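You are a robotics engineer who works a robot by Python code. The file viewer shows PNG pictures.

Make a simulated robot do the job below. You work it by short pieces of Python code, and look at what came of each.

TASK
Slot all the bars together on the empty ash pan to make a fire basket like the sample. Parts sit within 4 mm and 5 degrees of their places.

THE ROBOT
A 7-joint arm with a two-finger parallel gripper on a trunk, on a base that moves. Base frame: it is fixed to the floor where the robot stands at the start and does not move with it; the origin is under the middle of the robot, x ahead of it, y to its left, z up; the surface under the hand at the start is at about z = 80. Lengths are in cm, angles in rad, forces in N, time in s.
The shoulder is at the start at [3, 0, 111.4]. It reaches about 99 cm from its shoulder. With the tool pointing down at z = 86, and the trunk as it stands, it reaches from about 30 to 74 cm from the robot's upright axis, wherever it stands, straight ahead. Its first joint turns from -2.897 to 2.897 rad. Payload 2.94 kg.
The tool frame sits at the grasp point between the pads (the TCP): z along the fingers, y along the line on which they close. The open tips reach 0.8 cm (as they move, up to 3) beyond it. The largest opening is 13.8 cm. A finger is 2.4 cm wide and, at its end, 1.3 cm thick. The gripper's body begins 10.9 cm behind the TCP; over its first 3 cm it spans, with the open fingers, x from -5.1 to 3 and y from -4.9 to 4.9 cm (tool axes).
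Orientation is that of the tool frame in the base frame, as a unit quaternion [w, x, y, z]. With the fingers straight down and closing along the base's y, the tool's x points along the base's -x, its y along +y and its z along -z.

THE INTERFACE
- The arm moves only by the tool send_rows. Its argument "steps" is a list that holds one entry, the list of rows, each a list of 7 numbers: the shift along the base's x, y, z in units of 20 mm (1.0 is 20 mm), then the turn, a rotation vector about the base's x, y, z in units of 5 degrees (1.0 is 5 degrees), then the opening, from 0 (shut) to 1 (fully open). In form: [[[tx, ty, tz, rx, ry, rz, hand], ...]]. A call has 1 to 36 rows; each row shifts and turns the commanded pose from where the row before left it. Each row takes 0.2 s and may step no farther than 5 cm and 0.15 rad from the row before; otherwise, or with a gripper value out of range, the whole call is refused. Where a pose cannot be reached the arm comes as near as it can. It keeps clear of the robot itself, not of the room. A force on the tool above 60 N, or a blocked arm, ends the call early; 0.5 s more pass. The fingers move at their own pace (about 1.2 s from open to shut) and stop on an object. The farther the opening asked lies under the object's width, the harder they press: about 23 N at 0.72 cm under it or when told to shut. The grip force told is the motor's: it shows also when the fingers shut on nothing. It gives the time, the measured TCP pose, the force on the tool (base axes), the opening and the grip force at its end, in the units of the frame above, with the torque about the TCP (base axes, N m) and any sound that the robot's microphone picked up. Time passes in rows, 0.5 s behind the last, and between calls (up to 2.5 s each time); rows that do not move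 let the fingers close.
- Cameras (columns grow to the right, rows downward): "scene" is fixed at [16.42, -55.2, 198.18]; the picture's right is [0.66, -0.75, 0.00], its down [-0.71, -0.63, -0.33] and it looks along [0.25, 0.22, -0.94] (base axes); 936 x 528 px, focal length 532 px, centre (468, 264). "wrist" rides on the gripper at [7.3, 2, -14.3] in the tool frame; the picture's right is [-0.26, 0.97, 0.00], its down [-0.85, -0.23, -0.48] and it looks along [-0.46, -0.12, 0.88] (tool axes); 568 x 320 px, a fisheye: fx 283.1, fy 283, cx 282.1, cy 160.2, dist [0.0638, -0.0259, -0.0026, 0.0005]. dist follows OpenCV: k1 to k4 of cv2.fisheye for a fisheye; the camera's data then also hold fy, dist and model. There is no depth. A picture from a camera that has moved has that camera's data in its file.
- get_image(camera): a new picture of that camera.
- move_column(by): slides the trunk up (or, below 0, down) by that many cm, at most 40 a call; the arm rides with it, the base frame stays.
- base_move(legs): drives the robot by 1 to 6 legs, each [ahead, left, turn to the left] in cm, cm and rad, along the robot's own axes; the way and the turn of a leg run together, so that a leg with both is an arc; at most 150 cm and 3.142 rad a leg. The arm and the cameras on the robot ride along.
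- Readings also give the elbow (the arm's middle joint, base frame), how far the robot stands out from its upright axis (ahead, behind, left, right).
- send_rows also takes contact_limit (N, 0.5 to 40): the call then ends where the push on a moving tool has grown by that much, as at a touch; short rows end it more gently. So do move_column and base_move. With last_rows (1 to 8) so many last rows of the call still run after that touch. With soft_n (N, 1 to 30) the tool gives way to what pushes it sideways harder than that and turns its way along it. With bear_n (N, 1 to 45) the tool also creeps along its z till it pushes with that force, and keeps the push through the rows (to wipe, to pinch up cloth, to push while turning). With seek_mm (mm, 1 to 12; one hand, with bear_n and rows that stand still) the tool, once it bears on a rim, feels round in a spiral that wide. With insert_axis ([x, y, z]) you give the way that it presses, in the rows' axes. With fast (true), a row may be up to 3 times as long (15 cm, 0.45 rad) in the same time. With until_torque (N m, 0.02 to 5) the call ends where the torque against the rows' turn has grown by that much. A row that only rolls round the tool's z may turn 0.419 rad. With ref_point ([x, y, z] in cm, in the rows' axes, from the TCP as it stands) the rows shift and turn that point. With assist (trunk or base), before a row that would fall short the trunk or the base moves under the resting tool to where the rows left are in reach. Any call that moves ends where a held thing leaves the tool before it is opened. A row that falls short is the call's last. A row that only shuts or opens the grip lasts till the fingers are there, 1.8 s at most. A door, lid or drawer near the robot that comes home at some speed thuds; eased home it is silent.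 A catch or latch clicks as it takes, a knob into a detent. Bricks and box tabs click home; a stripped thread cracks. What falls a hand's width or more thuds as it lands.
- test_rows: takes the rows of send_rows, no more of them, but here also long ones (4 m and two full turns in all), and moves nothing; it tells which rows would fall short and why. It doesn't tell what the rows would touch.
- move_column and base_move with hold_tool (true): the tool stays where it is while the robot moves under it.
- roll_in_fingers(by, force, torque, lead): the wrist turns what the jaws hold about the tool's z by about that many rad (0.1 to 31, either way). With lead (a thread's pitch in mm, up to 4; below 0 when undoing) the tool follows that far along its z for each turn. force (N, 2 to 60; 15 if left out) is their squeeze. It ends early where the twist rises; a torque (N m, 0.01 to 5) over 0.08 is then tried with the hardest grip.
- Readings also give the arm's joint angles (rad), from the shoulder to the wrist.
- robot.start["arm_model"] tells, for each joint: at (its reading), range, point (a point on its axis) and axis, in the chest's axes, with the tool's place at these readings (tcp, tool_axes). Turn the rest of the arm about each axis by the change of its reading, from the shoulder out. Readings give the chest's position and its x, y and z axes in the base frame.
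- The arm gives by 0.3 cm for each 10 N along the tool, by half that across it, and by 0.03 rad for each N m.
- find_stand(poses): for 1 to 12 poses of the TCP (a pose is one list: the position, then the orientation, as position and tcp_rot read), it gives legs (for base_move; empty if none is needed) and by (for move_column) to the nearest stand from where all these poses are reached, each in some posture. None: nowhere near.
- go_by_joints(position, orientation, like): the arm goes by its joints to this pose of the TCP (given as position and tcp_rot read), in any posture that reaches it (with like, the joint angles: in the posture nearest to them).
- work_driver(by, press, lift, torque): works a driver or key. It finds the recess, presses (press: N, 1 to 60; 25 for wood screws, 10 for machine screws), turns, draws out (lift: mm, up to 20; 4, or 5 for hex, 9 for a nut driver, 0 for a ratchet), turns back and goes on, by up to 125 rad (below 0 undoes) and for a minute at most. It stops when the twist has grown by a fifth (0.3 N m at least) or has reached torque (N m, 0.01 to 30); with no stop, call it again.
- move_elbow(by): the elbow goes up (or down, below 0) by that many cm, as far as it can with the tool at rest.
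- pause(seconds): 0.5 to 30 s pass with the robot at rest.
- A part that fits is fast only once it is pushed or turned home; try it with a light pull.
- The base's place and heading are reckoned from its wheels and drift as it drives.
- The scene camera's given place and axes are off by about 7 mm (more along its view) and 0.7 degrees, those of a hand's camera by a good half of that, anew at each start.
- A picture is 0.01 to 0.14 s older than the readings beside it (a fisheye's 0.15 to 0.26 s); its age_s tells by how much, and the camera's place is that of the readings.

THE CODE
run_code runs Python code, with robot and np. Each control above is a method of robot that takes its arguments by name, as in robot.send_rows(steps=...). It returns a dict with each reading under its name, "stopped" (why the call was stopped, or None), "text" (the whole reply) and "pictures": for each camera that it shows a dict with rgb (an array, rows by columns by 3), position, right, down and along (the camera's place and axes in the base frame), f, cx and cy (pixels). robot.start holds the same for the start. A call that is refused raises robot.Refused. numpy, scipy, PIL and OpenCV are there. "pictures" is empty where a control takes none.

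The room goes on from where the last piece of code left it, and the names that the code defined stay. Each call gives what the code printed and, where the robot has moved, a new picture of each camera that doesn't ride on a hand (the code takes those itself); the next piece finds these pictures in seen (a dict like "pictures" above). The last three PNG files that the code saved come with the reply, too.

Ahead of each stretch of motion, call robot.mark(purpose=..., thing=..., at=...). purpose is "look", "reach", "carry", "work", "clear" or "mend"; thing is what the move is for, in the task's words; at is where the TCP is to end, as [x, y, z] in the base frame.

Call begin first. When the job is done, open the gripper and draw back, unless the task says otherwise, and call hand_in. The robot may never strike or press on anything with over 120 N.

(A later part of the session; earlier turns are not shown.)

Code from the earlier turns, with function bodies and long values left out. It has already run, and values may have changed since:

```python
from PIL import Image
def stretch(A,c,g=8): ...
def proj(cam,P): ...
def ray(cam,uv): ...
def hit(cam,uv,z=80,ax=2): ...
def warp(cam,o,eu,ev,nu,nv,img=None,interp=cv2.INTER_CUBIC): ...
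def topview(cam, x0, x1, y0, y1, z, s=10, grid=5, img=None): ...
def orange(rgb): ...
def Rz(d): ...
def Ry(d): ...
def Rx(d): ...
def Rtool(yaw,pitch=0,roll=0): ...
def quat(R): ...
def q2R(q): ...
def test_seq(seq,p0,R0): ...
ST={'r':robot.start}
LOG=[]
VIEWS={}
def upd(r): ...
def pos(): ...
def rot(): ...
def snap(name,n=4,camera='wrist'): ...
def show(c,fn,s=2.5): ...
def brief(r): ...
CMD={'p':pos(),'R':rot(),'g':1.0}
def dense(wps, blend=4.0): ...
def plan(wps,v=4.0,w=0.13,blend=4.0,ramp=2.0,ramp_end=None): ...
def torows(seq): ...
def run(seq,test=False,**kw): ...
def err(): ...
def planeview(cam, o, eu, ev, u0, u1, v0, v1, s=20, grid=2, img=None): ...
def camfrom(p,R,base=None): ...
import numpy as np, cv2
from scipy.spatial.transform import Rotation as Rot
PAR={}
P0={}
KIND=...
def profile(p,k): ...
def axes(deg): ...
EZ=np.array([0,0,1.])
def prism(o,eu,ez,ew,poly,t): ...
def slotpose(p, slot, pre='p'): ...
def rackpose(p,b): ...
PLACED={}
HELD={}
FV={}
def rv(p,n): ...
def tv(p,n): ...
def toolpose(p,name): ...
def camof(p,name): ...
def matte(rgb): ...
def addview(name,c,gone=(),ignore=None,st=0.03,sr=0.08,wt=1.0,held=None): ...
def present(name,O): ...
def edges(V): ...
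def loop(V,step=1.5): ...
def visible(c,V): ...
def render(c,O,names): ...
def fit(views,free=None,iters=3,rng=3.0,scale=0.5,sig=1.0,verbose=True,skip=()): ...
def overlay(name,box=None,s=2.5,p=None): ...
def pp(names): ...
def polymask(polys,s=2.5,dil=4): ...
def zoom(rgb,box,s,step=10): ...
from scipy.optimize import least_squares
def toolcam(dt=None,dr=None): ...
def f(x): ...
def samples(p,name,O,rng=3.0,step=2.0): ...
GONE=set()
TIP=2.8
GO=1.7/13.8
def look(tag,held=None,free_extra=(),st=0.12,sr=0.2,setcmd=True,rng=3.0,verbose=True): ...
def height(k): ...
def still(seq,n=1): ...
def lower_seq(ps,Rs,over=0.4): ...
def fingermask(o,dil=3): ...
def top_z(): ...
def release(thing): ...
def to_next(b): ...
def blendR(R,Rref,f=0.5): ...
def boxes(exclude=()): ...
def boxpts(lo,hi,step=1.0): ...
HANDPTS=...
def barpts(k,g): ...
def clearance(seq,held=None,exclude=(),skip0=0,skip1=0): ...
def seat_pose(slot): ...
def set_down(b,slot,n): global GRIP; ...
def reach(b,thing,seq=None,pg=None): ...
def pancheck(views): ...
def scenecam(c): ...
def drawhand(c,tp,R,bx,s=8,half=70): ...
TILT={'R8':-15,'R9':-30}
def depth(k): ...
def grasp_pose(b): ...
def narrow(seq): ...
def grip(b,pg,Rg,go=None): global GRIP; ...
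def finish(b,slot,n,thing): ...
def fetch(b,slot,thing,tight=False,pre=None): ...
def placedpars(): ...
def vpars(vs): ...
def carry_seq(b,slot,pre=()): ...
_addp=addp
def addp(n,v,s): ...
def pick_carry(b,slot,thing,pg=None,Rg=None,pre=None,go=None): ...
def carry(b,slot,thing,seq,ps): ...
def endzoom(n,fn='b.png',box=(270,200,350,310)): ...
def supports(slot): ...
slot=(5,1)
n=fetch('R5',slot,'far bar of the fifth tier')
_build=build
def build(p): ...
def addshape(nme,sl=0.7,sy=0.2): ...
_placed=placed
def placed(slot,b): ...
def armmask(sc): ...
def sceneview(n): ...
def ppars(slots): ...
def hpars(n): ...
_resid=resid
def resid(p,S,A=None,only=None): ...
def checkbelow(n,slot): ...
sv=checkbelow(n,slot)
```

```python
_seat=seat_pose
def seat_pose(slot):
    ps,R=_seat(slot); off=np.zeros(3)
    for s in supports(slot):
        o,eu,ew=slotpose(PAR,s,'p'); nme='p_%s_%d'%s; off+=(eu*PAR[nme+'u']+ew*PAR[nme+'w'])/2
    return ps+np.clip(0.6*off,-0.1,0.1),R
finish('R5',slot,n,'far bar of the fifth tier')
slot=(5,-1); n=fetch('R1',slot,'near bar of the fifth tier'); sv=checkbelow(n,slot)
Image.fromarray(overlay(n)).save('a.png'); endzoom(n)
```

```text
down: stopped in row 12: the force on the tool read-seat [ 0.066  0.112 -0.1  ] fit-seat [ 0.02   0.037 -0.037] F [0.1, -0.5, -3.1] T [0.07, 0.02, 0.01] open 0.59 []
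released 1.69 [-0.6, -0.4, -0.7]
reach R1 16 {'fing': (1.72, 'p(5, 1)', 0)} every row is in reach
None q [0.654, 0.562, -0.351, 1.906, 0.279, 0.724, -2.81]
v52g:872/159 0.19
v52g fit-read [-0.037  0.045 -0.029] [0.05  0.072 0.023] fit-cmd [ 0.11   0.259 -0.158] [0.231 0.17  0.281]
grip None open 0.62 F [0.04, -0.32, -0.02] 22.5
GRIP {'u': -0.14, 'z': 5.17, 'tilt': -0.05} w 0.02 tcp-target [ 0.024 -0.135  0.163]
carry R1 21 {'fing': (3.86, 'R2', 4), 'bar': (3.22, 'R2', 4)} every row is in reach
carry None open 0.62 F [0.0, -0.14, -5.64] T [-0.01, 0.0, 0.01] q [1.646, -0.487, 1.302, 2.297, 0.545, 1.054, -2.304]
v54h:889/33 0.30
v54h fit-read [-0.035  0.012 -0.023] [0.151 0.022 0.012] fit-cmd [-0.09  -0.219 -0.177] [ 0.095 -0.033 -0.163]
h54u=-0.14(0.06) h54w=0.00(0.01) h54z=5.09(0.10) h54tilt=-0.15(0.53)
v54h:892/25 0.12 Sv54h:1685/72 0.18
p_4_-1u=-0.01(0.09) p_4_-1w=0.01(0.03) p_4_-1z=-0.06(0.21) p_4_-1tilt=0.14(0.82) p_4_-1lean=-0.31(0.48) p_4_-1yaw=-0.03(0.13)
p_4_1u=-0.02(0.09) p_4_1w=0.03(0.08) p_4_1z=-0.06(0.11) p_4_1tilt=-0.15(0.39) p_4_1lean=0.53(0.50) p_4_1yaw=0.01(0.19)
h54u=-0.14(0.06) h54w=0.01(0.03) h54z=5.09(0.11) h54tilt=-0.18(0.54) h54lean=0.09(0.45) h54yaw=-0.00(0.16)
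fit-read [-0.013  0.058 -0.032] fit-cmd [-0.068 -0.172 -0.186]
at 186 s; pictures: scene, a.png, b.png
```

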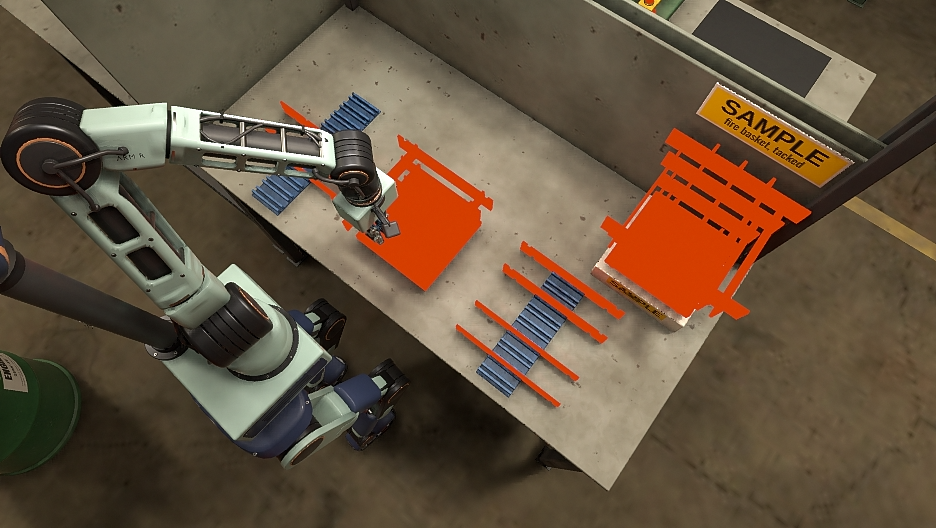

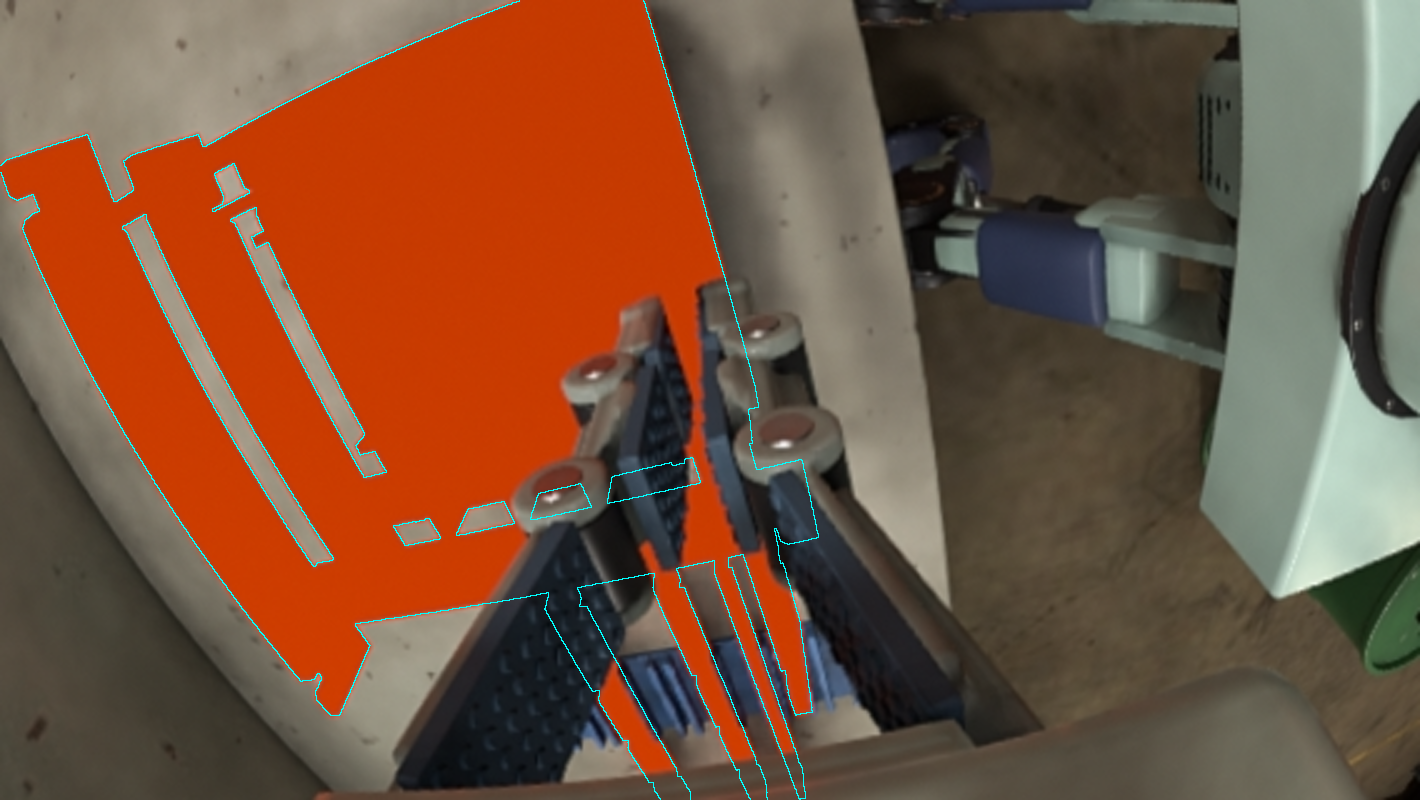

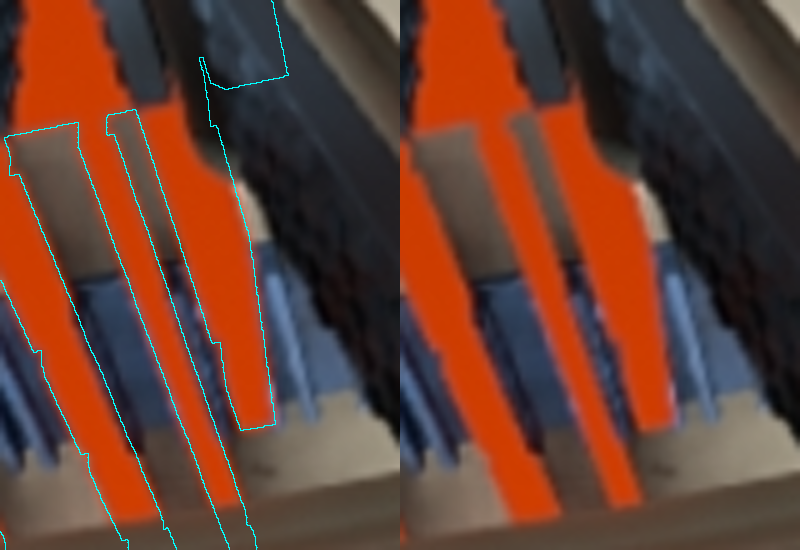

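```python
finish('R1',slot,n,'near bar of the fifth tier')
slot=(6,1); n=fetch('R7',slot,'left bar of the sixth tier'); sv=checkbelow(n,slot)
Image.fromarray(overlay(n)).save('a.png'); endzoom(n)
```

```text
down: stopped in row 9: the force on the tool  read-seat [-0.048  0.061  0.503] fit-seat [0.007 0.012 0.477] F [-0.6, 0.4, -4.9] T [0.01, -0.01, -0.03] open 0.62 []
Traceback (most recent call last):
  File "code52", line 2, in <module>
    finish('R1',slot,n,'near bar of the fifth tier')
    ~~~~~~^^^^^^^^^^^^^^^^^^^^^^^^^^^^^^^^^^^^^^^^^^
  File "code39", line 4, in finish
    assert ok, 'not seated'
           ^^
AssertionError: not seated
at 188 s; pictures: scene
```

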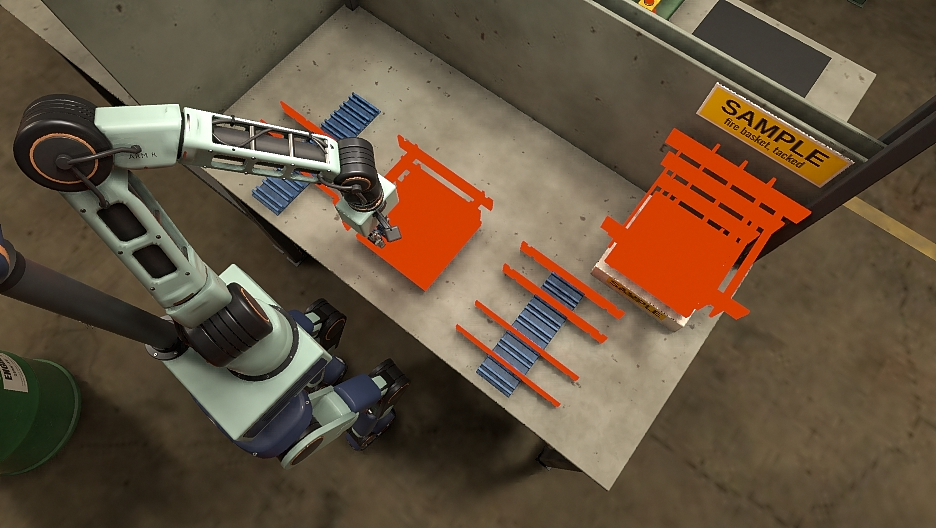

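```python
print(LOG[-1]['text']); print(LOG[-2]['text'])
ks=[k for k in FV][-5:]; print(ks); m=ks[-1]
box=(270,200,350,310); x0,y0,x1,y1=box
Image.fromarray(np.hstack([cv2.resize(VIEWS[k]['rgb'][y0:y1,x0:x1],None,fx=6,fy=6,interpolation=cv2.INTER_CUBIC) for k in('v53c','v54h',m)])).save('b.png')
Image.fromarray(overlay(m)).save('a.png')
pp([FV[m]['held']+a for a in('u','w','z','tilt')])
```

```text
time_s: 188.4
position: [35.64, -14.62, 99.45]
tcp_rot: [0.001, 0.732, -0.681, 0.0]
contact_force: [-0.6, 0.4, -4.9]
torque: [0.01, -0.01, -0.03]
opening: 0.62
finger_force: 22.8
joint angles: [1.714, -0.471, 1.408, 2.33, 0.567, 0.977, -2.307]
elbow: [10.65, 3.11, 143.68]
joints allow a turn about the tool's z of: [5.934, -1.222]
trunk travel left (down, up): [-33.6, 11.8]
robot x, y, heading: [2.1, -12.27, -0.0]
stands out: [39.0, 28.3, 28.3, 28.3]
chest position: [2.01, -12.24, 111.31]
chest axes: [[1.0, 0.0021, -0.0003], [-0.0021, 1.0, 0.0], [0.0003, 0.0, 1.0]]
stopped in row 9: the force on the tool changed by as much as was asked; the commanded pose now lies on the row's line, as far along as the tool got
time_s: 186.0
position: [35.59, -14.87, 101.99]
tcp_rot: [0.001, 0.73, -0.683, 0.0]
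contact_force: [0.8, -0.2, -3.9]
mean force: [0.0, -0.14, -5.64]
torque: [-0.01, 0.0, 0.01]
opening: 0.62
finger_force: 23.3
joint angles: [1.646, -0.487, 1.302, 2.297, 0.545, 1.054, -2.304]
elbow: [9.41, 3.39, 143.78]
joints allow a turn about the tool's z of: [5.934, -1.047]
trunk travel left (down, up): [-33.5, 11.8]
robot x, y, heading: [2.1, -12.28, -0.0]
stands out: [38.8, 28.3, 28.3, 28.3]
chest position: [2.01, -12.24, 111.35]
chest axes: [[1.0, 0.002, -0.0003], [-0.002, 1.0, 0.0], [0.0003, 0.0, 1.0]]
['v52g', 'v53c', 'v54h', 'Sv54h', 'v55p']
h55u=-0.16(0.06) h55w=0.00(0.01) h55z=4.81(0.10) h55tilt=-0.51(0.53)
at 188 s; pictures: b.png, a.png
```

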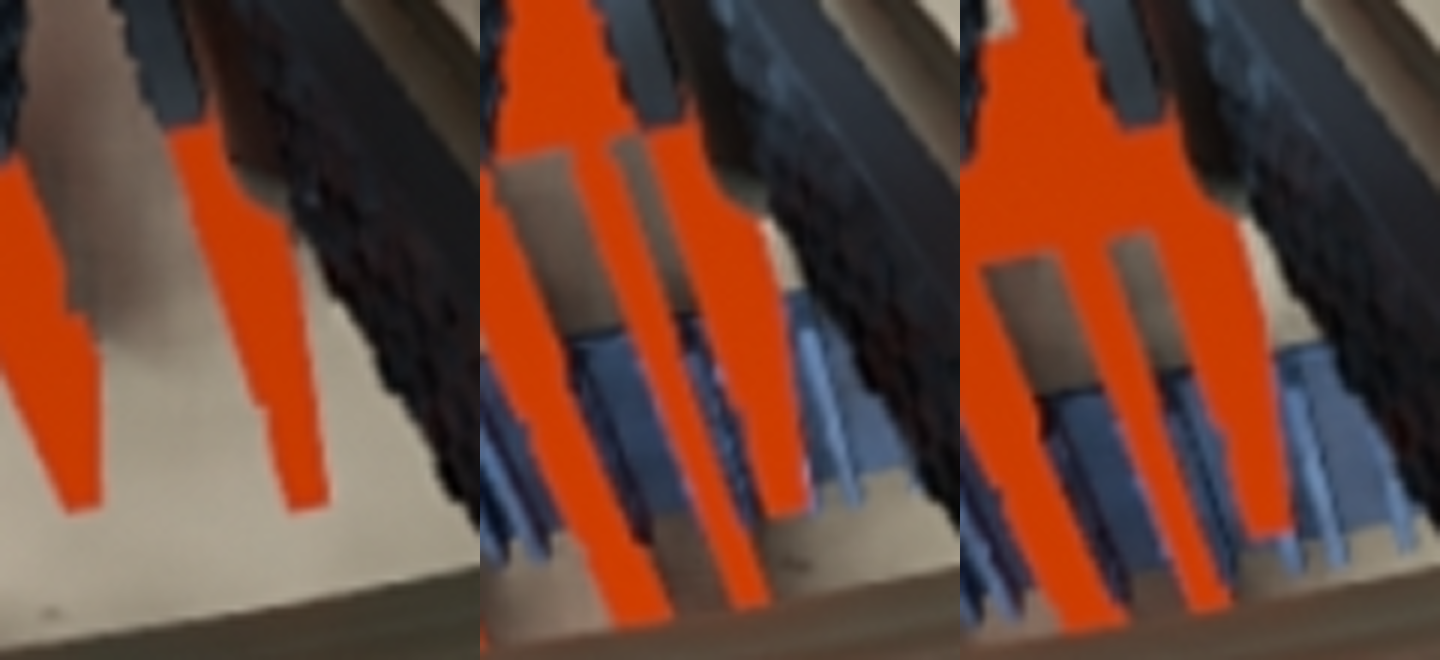

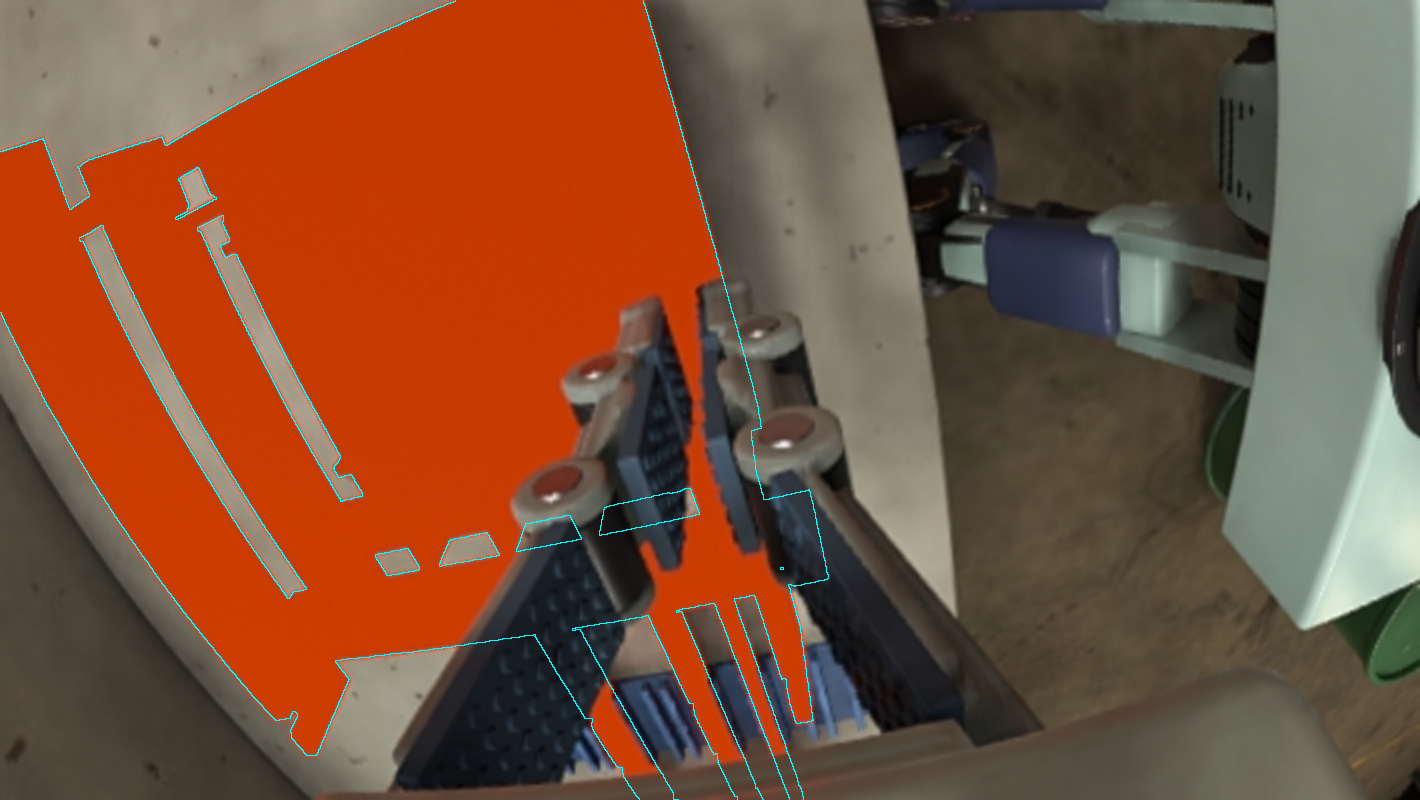

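```python
GRIP=dict(u=-0.14,z=5.09,tilt=-0.18); ps,Rs=seat_pose(slot)
def press(b,slot,thing,ps,Rs,limit=15,dxy=(0,0)):
    z0=CMD['p'][2]-ps[2]; zs=list(np.arange(z0-0.15,-0.85,-0.15))
    robot.mark(purpose='work',thing=thing,at=[float(x) for x in ps])
    q=ps+np.r_[dxy,0]
    r=run(still([(q+EZ*z,Rs,0.0) for z in zs],2),contact_limit=limit)
    if r['stopped']: CMD['p']=np.r_[q[:2],pos()[2]]; CMD['R']=Rs
    m=look('p',held=b,setcmd=False,verbose=False,st=0.08,sr=0.12,rng=3.75); tp,R=toolpose(PAR,m)
    print('press:',(r['stopped'] or '')[:30],'read-seat',pos()-ps,'fit-seat',tp-ps,'F',r['contact_force'],'T',r['torque']); pp([FV[m]['held']+a for a in('u','w','z','tilt')])
    return (tp[2]+pos()[2])/2-ps[2],m
dz,m=press('R1',slot,'near bar of the fifth tier',ps,Rs)
Image.fromarray(np.hstack([cv2.resize(VIEWS[k]['rgb'][y0:y1,x0:x1],None,fx=6,fy=6,interpolation=cv2.INTER_CUBIC) for k in('v54h','v55p',m)])).save('b.png')
```

```text
press: stopped in row 8: the force on read-seat [-0.078  0.137  0.078] fit-seat [-0.035  0.079  0.022] F [0.4, 0.6, -2.3] T [-0.09, -0.03, 0.05]
h56u=-0.14(0.06) h56w=0.00(0.01) h56z=5.12(0.11) h56tilt=-0.20(0.55)
at 191 s; pictures: scene, b.png
```

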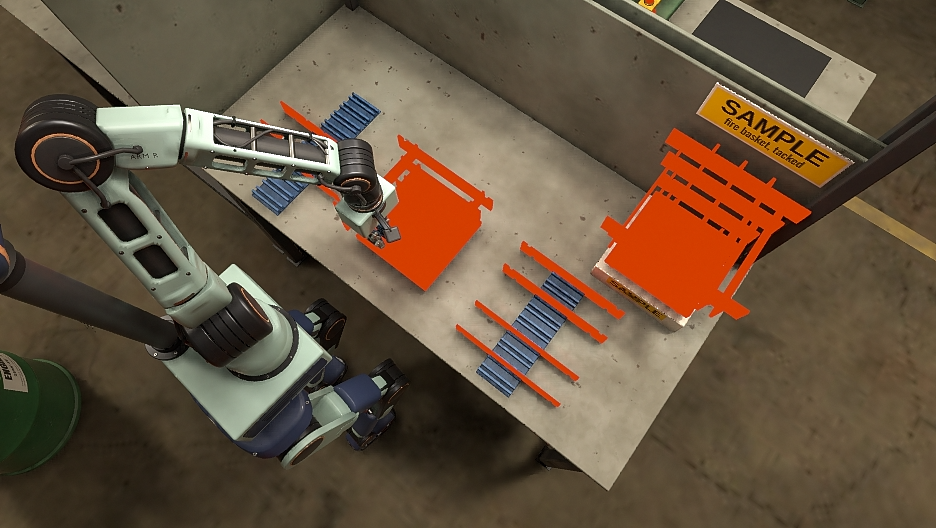

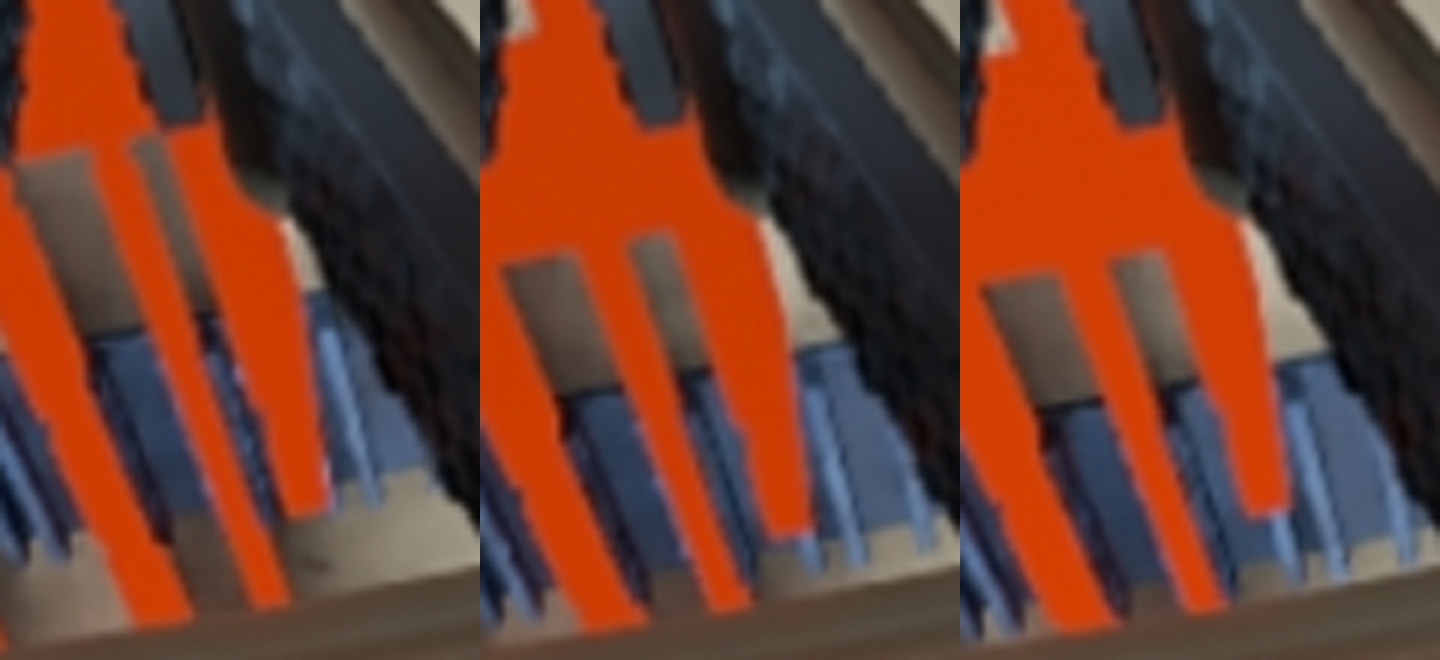

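```python
def set_down(b,slot,n):
    global GRIP
    hn=FV[n]['held']; GRIP=dict(u=PAR[hn+'u'],z=PAR[hn+'z'],tilt=PAR[hn+'tilt'])
    ps,Rs=seat_pose(slot)
    zs=[2.75,2.4,1.95,1.5,1.1,0.8,0.5,0.25,0.0,-0.2,-0.4,-0.6,-0.8]
    r=run(still([(ps+EZ*z,Rs,0.0) for z in zs],2),contact_limit=14)
    if r['stopped']: CMD['p']=np.r_[ps[:2],pos()[2]]; CMD['R']=Rs
    m=look('p',held=b,setcmd=False,verbose=False,st=0.08,sr=0.12,rng=3.75); tp,R=toolpose(PAR,m)
    dz=(tp[2]+pos()[2])/2-ps[2]
    print('down:',(r['stopped'] or '')[:30],'read-seat',pos()-ps,'fit-seat',tp-ps,'F',r['contact_force'],'T',r['torque'],'open',r['opening']); pp([FV[m]['held']+a for a in('u','w','z','tilt')])
    CMD['p'][2]=ps[2]+dz if r['stopped'] else CMD['p'][2]
    return abs(dz)<0.22,m
placed(slot,'R1'); release('near bar of the fifth tier')
slot=(6,1); n=fetch('R7',slot,'left bar of the sixth tier'); sv=checkbelow(n,slot)
Image.fromarray(overlay(n)).save('a.png'); endzoom(n)
```

```text
reach R7 15 {'fing': (1.88, 'p(5, -1)', 0)} would fall short: row 10, 11, 12, 13 (row 10: joint 1 at its end (1 is at the shoulder); short by 3.8 cm and 0.0 rad; another posture of the arm reaches the last pose; with assist the robot looks for a place from which the rows are in reach)
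Traceback (most recent call last):
  File "code55", line 15, in <module>
    slot=(6,1); n=fetch('R7',slot,'left bar of the sixth tier'); sv=checkbelow(n,slot)
                  ~~~~~^^^^^^^^^^^^^^^^^^^^^^^^^^^^^^^^^^^^^^^^
  File "code39", line 8, in fetch
    n=reach(b,thing+(' (left rack)' if b[0]=='L' else ' (right rack)'),narrow(seq) if tight else seq,pg)
  File "code31", line 17, in reach
    assert t.startswith('every row') and min([v[0] for v in cl.values()]+[9])>0.9
           ^^^^^^^^^^^^^^^^^^^^^^^^^^^^^^^^^^^^^^^^^^^^^^^^^^^^^^^^^^^^^^^^^^^^^^
AssertionError
at 192 s; pictures: scene
```

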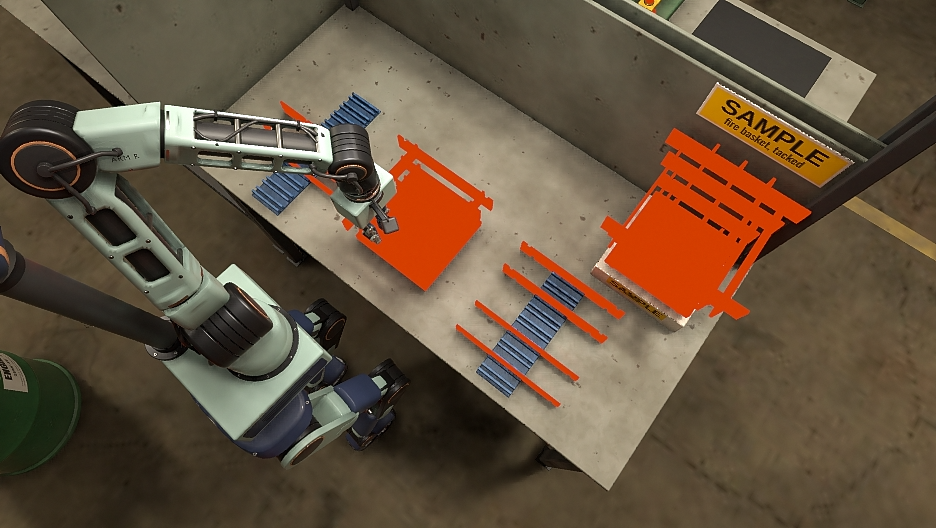

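```python
AM=robot.start['arm_model']
def fk(q,chest=None):
    chest=np.array(ST['r']['chest position']) if chest is None else chest
    T=np.eye(4); pts=[]
    for i in range(7):
        a=np.array(AM['axis'][i]); a/=np.linalg.norm(a); pnt=np.array(AM['point'][i]); pts.append(T[:3,:3]@pnt+T[:3,3]+chest)
        Rr=Rot.from_rotvec(a*(q[i]-AM['at'][i])).as_matrix(); M=np.eye(4); M[:3,:3]=Rr; M[:3,3]=pnt-Rr@pnt; T=T@M
    return T[:3,:3]@np.array(AM['tcp'])+T[:3,3]+chest, T[:3,:3]@np.array(AM['tool_axes']).T, np.array(pts)
q0=np.array(ST['r']['joint angles']); print(q0,fk(q0)[0],pos(),ST['r']['elbow'])
pg,Rg=grasp_pose('R7'); hov=np.r_[pg[:2],PAR['Rz']+PAR['H']+TIP+1.2]; mid=hov+EZ*4; p0=CMD['p']
cands={}
for nm,via in dict(a=[(36,-32,104.5)],b=[(34,-30,105)],c=[(38,-38,104)],d=[(35,-40,104)],e=[(33,-35,106)],f=[(40,-32,104)],g=[(32,-45,104)]).items():
    seq=still(plan([(np.array(v,float),Rg,GO,8) for v in via]+[(mid,Rg,GO,3.5),(hov,Rg,GO)]),1); cands[nm]=seq
    print(nm,len(seq),run(seq+[(pg,Rg,GO)],test=True)[:200])
```

```text
[ 1.611 -0.49   1.265  2.276  0.527  1.086 -2.286] [ 35.715 -14.697 102.737] [ 35.76 -14.57 102.97] [8.64, 3.71, 143.87]
a 15 would fall short: row 10, 11, 12, 13, 16 (row 10: joint 1, 7 at its end (1 is at the shoulder); short by 4.0 cm and 0.0 rad; another posture of the arm reaches the last pose; with assist the robot loo
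b 15 would fall short: row 10, 11, 12, 13, 16 (row 10: joint 1, 7 at its end (1 is at the shoulder); short by 3.8 cm and 0.0 rad; another posture of the arm reaches the last pose; with assist the robot loo
c 15 would fall short: row 9, 10, 11, 12, 13, 16 (row 9: joint 1, 7 at its end (1 is at the shoulder); short by 2.1 cm and 0.0 rad; another posture of the arm reaches the last pose; with assist the robot l
d 16 would fall short: row 9, 10, 11, 12, 13, 14, 17 (row 9: joint 1, 7 at its end (1 is at the shoulder); short by 1.8 cm and 0.0 rad; another posture of the arm reaches the last pose; with assist the rob
e 16 would fall short: row 10, 11, 12, 13, 14, 17 (row 10: joint 1, 7 at its end (1 is at the shoulder); short by 2.9 cm and 0.0 rad; another posture of the arm reaches the last pose; with assist the robot
f 15 would fall short: row 10, 11, 12, 13, 16 (row 10: joint 1, 7 at its end (1 is at the shoulder); short by 3.8 cm and 0.0 rad; another posture of the arm reaches the last pose; with assist the robot loo
g 17 would fall short: row 9, 10, 11, 12, 13, 14, 15, 18 (row 9: joint 1, 7 at its end (1 is at the shoulder); short by 3.1 cm and 0.0 rad; another posture of the arm reaches the last pose; with assist the
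at 192 s; pictures: scene
```

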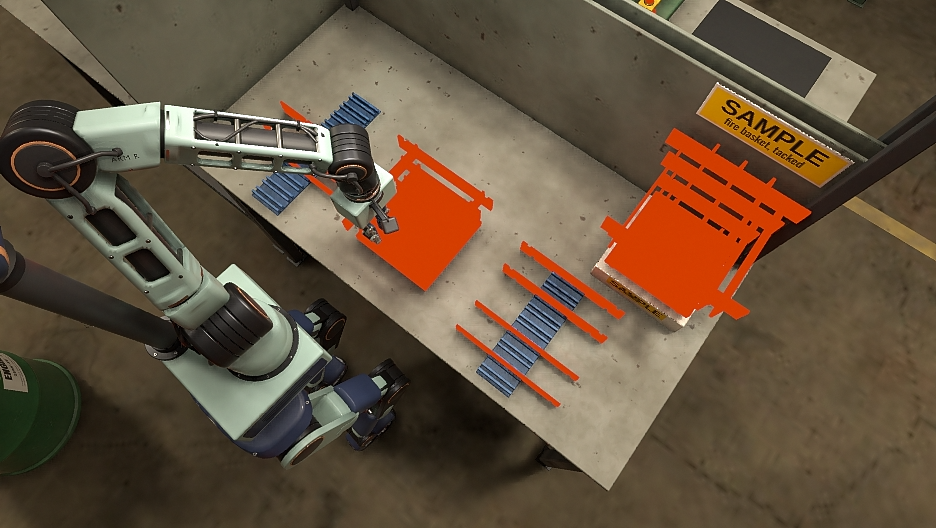

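```python
def ik(p,R,qs,w=0.3):
    def f(q):
        P,Rr,_=fk(q); return np.r_[(P-p),Rot.from_matrix(Rr@R.T).as_rotvec()*30,(q-qs)*w*0.1]
    return least_squares(f,qs).x
for tgt in ([48,-42,104],[45,-36,106],[53.4,-48.4,100],[50,-45,102]):
  for qs in ([0.45,0.6,-0.25,1.5,0.2,1.0,-2.4],[0.8,0.5,0.2,1.5,-0.1,1.0,-2.1]):
    q1=ik(np.array(tgt,float),Rg,np.array(qs))
    seq=[(*fk(q0+(q1-q0)*t)[:2],GO) for t in np.linspace(0,1,13)[1:]]
    P=np.array([s[0] for s in seq]); tl=[np.degrees(np.arccos(-s[1][2,2])) for s in seq]
    print(tgt,q1,'mid',P[5],'zmin %.1f tilt %.0f'%(P[:,2].min(),max(tl)),clearance(seq))
```

```text
code57:10: RuntimeWarning: invalid value encountered in arccos
  P=np.array([s[0] for s in seq]); tl=[np.degrees(np.arccos(-s[1][2,2])) for s in seq]
[48, -42, 104] [ 0.405  0.467 -0.275  1.531  0.134  1.163 -2.347] mid [ 44.74  -25.497 113.727] zmin 104.0 tilt 19 {'fing': (3.33, 'p(5, -1)', 0)}
[48, -42, 104] [ 0.774  0.463  0.232  1.531 -0.112  1.161 -2.162] mid [ 44.104 -25.252 112.953] zmin 104.0 tilt 13 {'fing': (3.08, 'p(5, -1)', 0)}
[45, -36, 106] [ 0.33   0.291 -0.249  1.724  0.078  1.136 -2.243] mid [ 42.223 -22.708 112.628] zmin 105.6 tilt 15 {'fing': (3.13, 'p(5, -1)', 0)}
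[45, -36, 106] [ 0.75   0.292  0.259  1.724 -0.081  1.136 -2.108] mid [ 41.718 -22.747 111.563] zmin 105.1 tilt 10 {'fing': (2.86, 'p(5, -1)', 0)}
[53.4, -48.4, 100] [ 0.493  0.736 -0.259  1.2    0.184  1.228 -2.391] mid [ 48.642 -29.255 115.593] zmin 100.0 tilt 24 {'fing': (3.66, 'p(5, -1)', 0)}
[53.4, -48.4, 100] [ 0.758  0.731  0.203  1.2   -0.144  1.225 -2.198] mid [ 48.077 -28.334 115.24 ] zmin 100.0 tilt 17 {'fing': (3.44, 'p(5, -1)', 0)}
[50, -45, 102] [ 0.447  0.578 -0.272  1.413  0.16   1.172 -2.38 ] mid [ 46.318 -27.085 114.226] zmin 102.0 tilt 21 {'fing': (3.45, 'p(5, -1)', 0)}
[50, -45, 102] [ 0.776  0.573  0.219  1.413 -0.128  1.17  -2.182] mid [ 45.652 -26.643 113.635] zmin 102.0 tilt 15 {'fing': (3.2, 'p(5, -1)', 0)}
at 192 s; pictures: none, as the robot has not moved
```

```python
tgt=np.r_[pg[:2],98.0]; q1=ik(tgt,Rg,np.array([0.72,0.7,0.12,1.3,-0.08,1.15,-2.23])); print(q1)
seq=[(*fk(q0+(q1-q0)*t)[:2],GO) for t in np.linspace(0,1,13)[1:]]; cl=clearance(seq); print(cl)
assert min(v[0] for v in cl.values())>2.5
robot.mark(purpose='reach',thing='left bar of the sixth tier (right rack)',at=[float(x) for x in pg])
r=upd(robot.go_by_joints(position=[float(x) for x in tgt],orientation=quat(Rg),like=[float(x) for x in q1])); print(r['text'])
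CMD['p']=tgt.copy(); CMD['R']=Rg
assert not r['stopped'] and np.linalg.norm(pos()-tgt)<0.6
r=run(still(plan([(hov,Rg,GO)]),1)); n=look('g',st=0.08,sr=0.12); print('to target',pg-CMD['p'],r['joint angles'])
Image.fromarray(overlay(n)).save('a.png')
```

```text
[ 0.71   0.743  0.118  1.229 -0.087  1.175 -2.231]
{'fing': (3.44, 'p(5, -1)', 0)}
time_s: 195.3
position: [53.35, -48.44, 97.94]
tcp_rot: [-0.001, 0.731, -0.683, -0.002]
contact_force: [-0.1, 1.1, -1.3]
torque: [-0.02, -0.05, 0.03]
opening: 1.66
finger_force: 0.1
joint angles: [0.719, 0.747, 0.127, 1.23, -0.091, 1.173, -2.227]
elbow: [25.3, -29.32, 135.93]
trunk travel left (down, up): [-33.6, 11.8]
robot x, y, heading: [2.1, -12.28, -0.0]
stands out: [56.2, 28.3, 28.3, 46.1]
chest position: [1.99, -12.23, 111.32]
chest axes: [[1.0, 0.002, 0.0], [-0.002, 1.0, 0.0], [0.0, 0.0, 1.0]]
v57g:815/143 0.20
v57g fit-read [-0.032 -0.044  0.021] [ 0.05  -0.016  0.053] fit-cmd [-0.023 -0.143  0.015] [ 0.252 -0.01  -0.074]
to target [ 0.023  0.143 -3.415] [0.719, 0.857, 0.122, 1.3, -0.108, 0.993, -2.217]
at 197 s; pictures: scene, a.png
```

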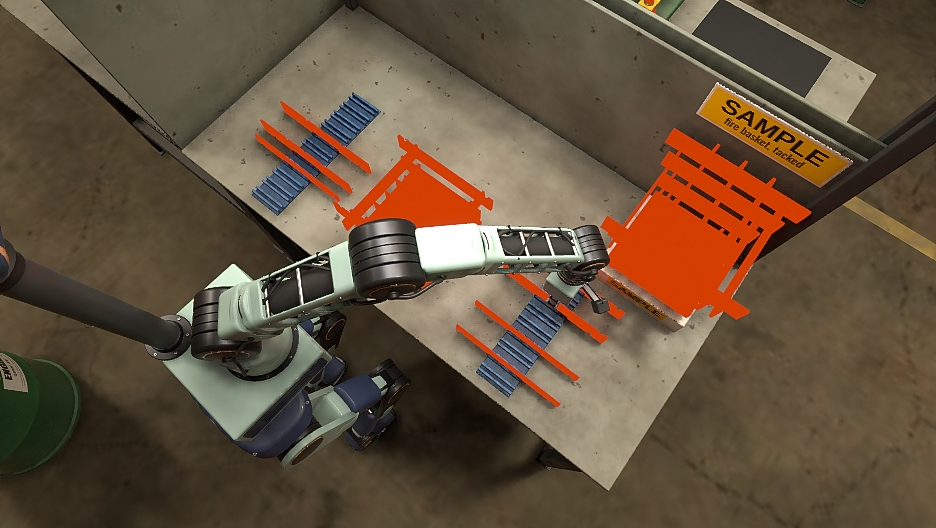

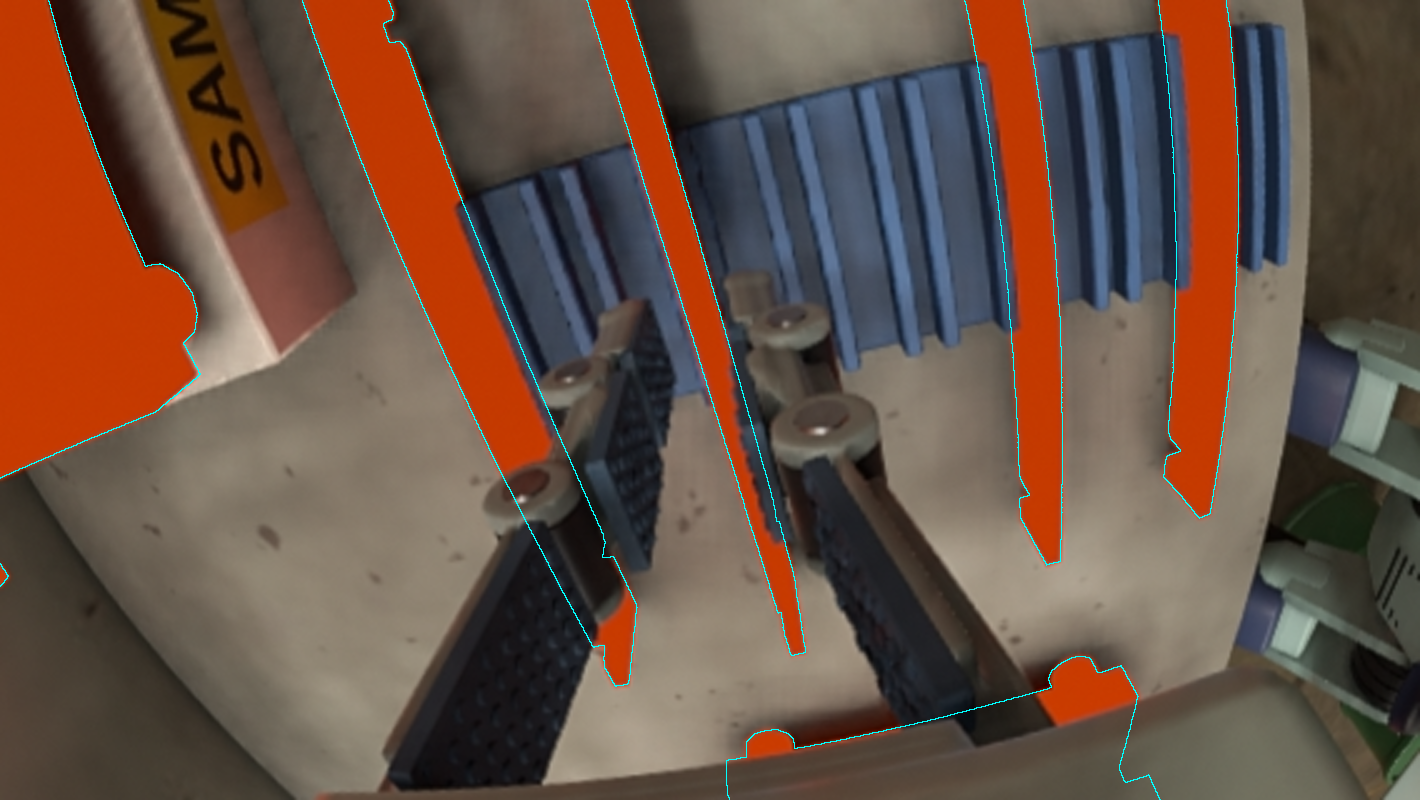

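```python
slot=(6,1); n=pick_carry('R7',slot,'left bar of the sixth tier'); sv=checkbelow(n,slot)
Image.fromarray(overlay(n)).save('a.png'); endzoom(n)
```

```text
grip None open 0.58 F [0.03, -0.01, -0.01] 22.5
GRIP {'u': 0.1, 'z': 5.0, 'tilt': -0.39} w 0.01 tcp-target [ 0.002  0.138 -0.015]
carry R7 25 {'bar': (3.25, 'p(5, 1)', 20)} every row is in reach
carry None open 0.58 F [-0.2, 0.01, -6.06] T [-0.01, -0.01, -0.01] q [-0.052, 0.183, 0.201, 1.932, -0.042, 1.037, 0.199]
v59h:1388/39 0.18
v59h fit-read [ 0.022 -0.037  0.081] [-0.048 -0.049 -0.034] fit-cmd [ 0.028 -0.045 -0.011] [-0.045 -0.104  0.248]
h59u=0.10(0.06) h59w=0.02(0.01) h59z=5.02(0.11) h59tilt=-0.50(0.52)
v59h:1381/42 0.13 Sv59h:1849/78 0.19
p_5_-1u=0.01(0.09) p_5_-1w=-0.03(0.02) p_5_-1z=-0.07(0.09) p_5_-1tilt=0.30(0.49) p_5_-1lean=-0.22(0.22) p_5_-1yaw=-0.03(0.10)
p_5_1u=0.02(0.05) p_5_1w=-0.00(0.04) p_5_1z=-0.02(0.06) p_5_1tilt=-0.04(0.26) p_5_1lean=0.70(0.34) p_5_1yaw=0.01(0.15)
h59u=0.09(0.04) h59w=0.02(0.03) h59z=5.05(0.06) h59tilt=-0.47(0.30) h59lean=-0.11(0.37) h59yaw=-0.04(0.12)
fit-read [ 0.011 -0.05   0.092] fit-cmd [ 0.017 -0.059 -0.001]
at 204 s; pictures: scene, a.png, b.png
```

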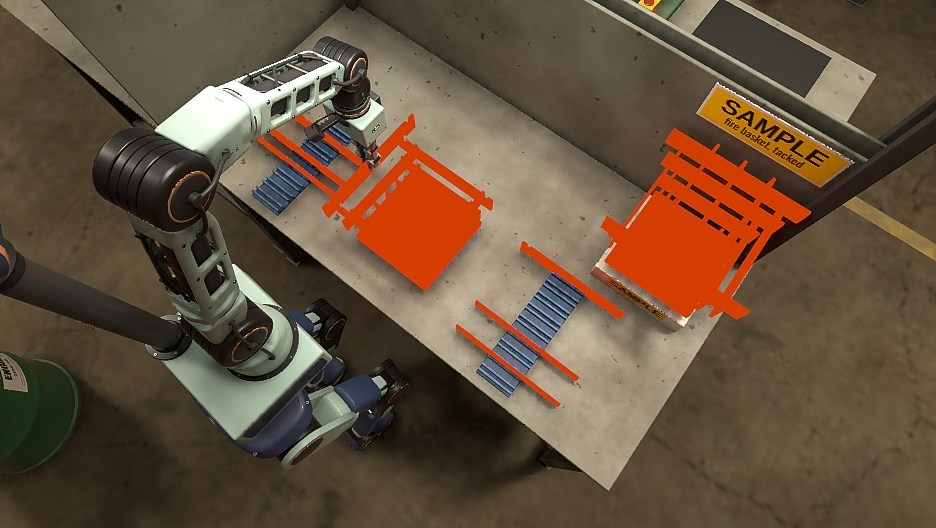

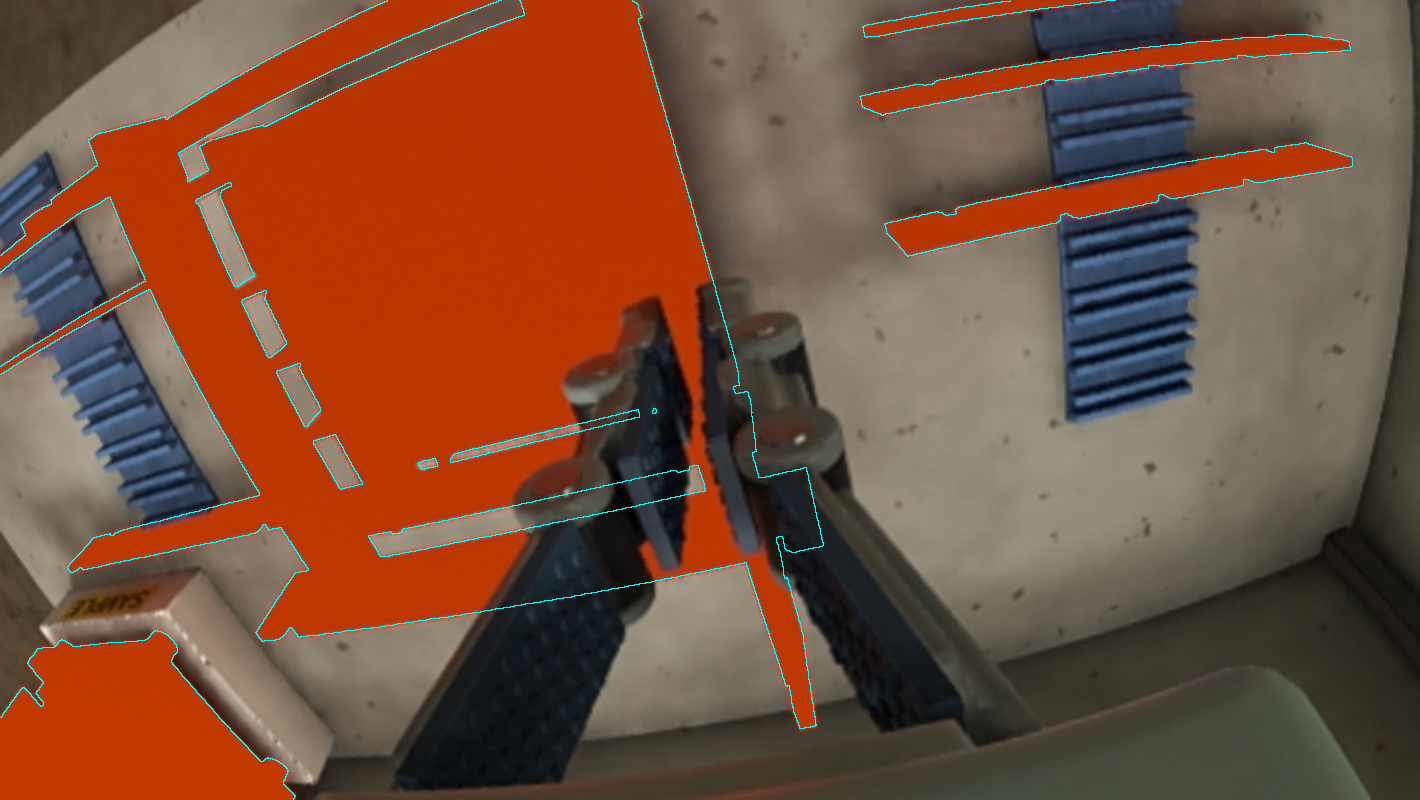

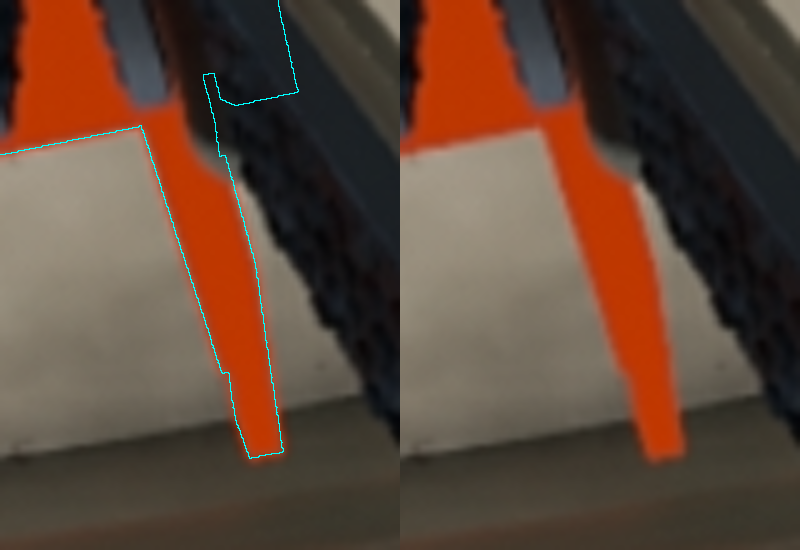

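```python
finish('R7',slot,n,'left bar of the sixth tier')
EX,EY=axes(PAR['Ryaw'])
for t in(-20,-25,-30):
    TILT['R9']=t; seq,pg,Rg=to_next('R9'); print(t,pg,clearance(seq+[(pg,Rg,GO)],None,exclude=('R9',)),run(seq+[(pg,Rg,GO)],test=True)[:150])
```

```text
down: stopped in row 13: the force o read-seat [ 0.112  0.109 -0.099] fit-seat [ 0.071  0.007 -0.068] F [-1.3, 0.1, -2.9] T [0.01, 0.02, 0.04] open 0.58
h60u=0.08(0.06) h60w=0.01(0.01) h60z=5.05(0.11) h60tilt=-0.53(0.54)
released 1.7 [0.2, -0.1, 0.4]
-20 [ 60.327 -47.358  85.489] {'fing': (1.7, 'p(6, 1)', 0), 'body': (1.37, 's(7, -1)', 14), 'prox': (3.0, 's(7, -1)', 14), 'wrist': (2.59, 's(7, -1)', 18), 'cam': (2.58, 's(6, 1)', 16)} every row is in reach
-25 [ 60.319 -47.245  85.395] {'fing': (1.7, 'p(6, 1)', 0), 'body': (2.47, 's(7, -1)', 14), 'cam': (2.61, 's(6, 1)', 15), 'prox': (4.0, 's(7, -1)', 14)} every row is in reach
-30 [ 60.313 -47.151  85.282] {'fing': (1.7, 'p(6, 1)', 0), 'body': (3.55, 's(7, -1)', 14), 'cam': (3.19, 's(6, 1)', 18)} every row is in reach
at 208 s; pictures: scene
```

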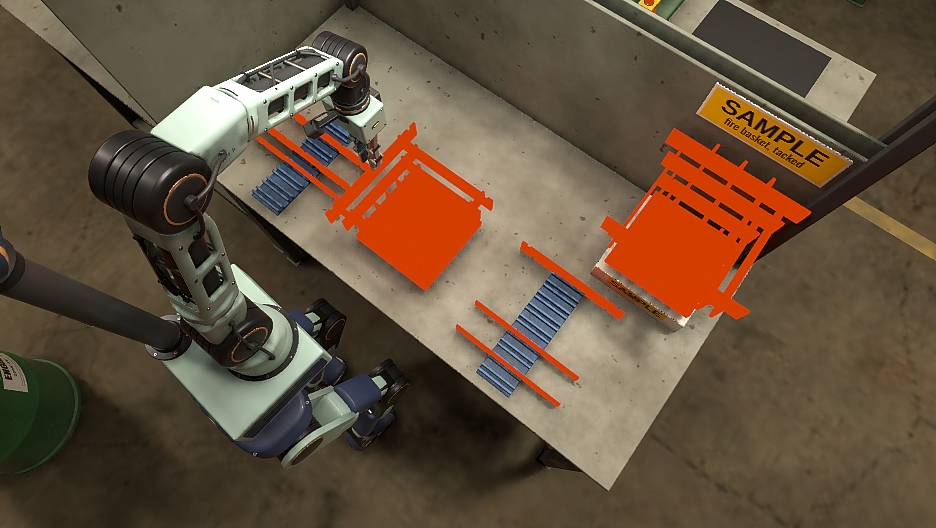

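```python
TILT['R9']=-30
_gp=grasp_pose
def grasp_pose(b):
    p,R=_gp(b)
    if b in TILT:
        o,eu,ez,ew=rackpose(PAR,b); xs,zs=np.meshgrid(np.linspace(-1.2,1.2,41),np.linspace(-0.35,2.95,61))
        X=p+xs.reshape(-1,1)*R[:,0]+zs.reshape(-1,1)*R[:,2]; X=X[X[:,2]<o[2]+height(KIND[b])]
        p=p-eu*((X.mean(0)-o)@eu)
    return p,R
seq,pg,Rg=to_next('R9'); print(pg,clearance(seq+[(pg,Rg,GO)],None,exclude=('R9',)))
n=reach('R9','right bar of the sixth tier (right rack)',seq,pg); print('to target',pg-CMD['p'],ST['r']['elbow'])
Image.fromarray(overlay(n)).save('a.png')
```

```text
[ 60.317 -47.213  85.282] {'fing': (1.7, 'p(6, 1)', 0), 'body': (3.49, 's(7, -1)', 14), 'cam': (3.15, 's(6, 1)', 16)}
reach R9 18 {'fing': (1.7, 'p(6, 1)', 0), 'body': (3.49, 's(7, -1)', 14), 'cam': (3.16, 's(6, 1)', 15)} every row is in reach
None q [0.403, 0.862, 0.04, 1.414, -0.756, 0.775, -1.492]
v61g:711/97 0.15
v61g fit-read [-0.113 -0.008  0.125] [-0.026  0.149  0.019] fit-cmd [-0.162 -0.179 -0.116] [-0.207  0.225  0.034]
to target [ 0.162  0.179 -3.659] [32.21, -23.6, 132.28]
at 212 s; pictures: scene, a.png
```

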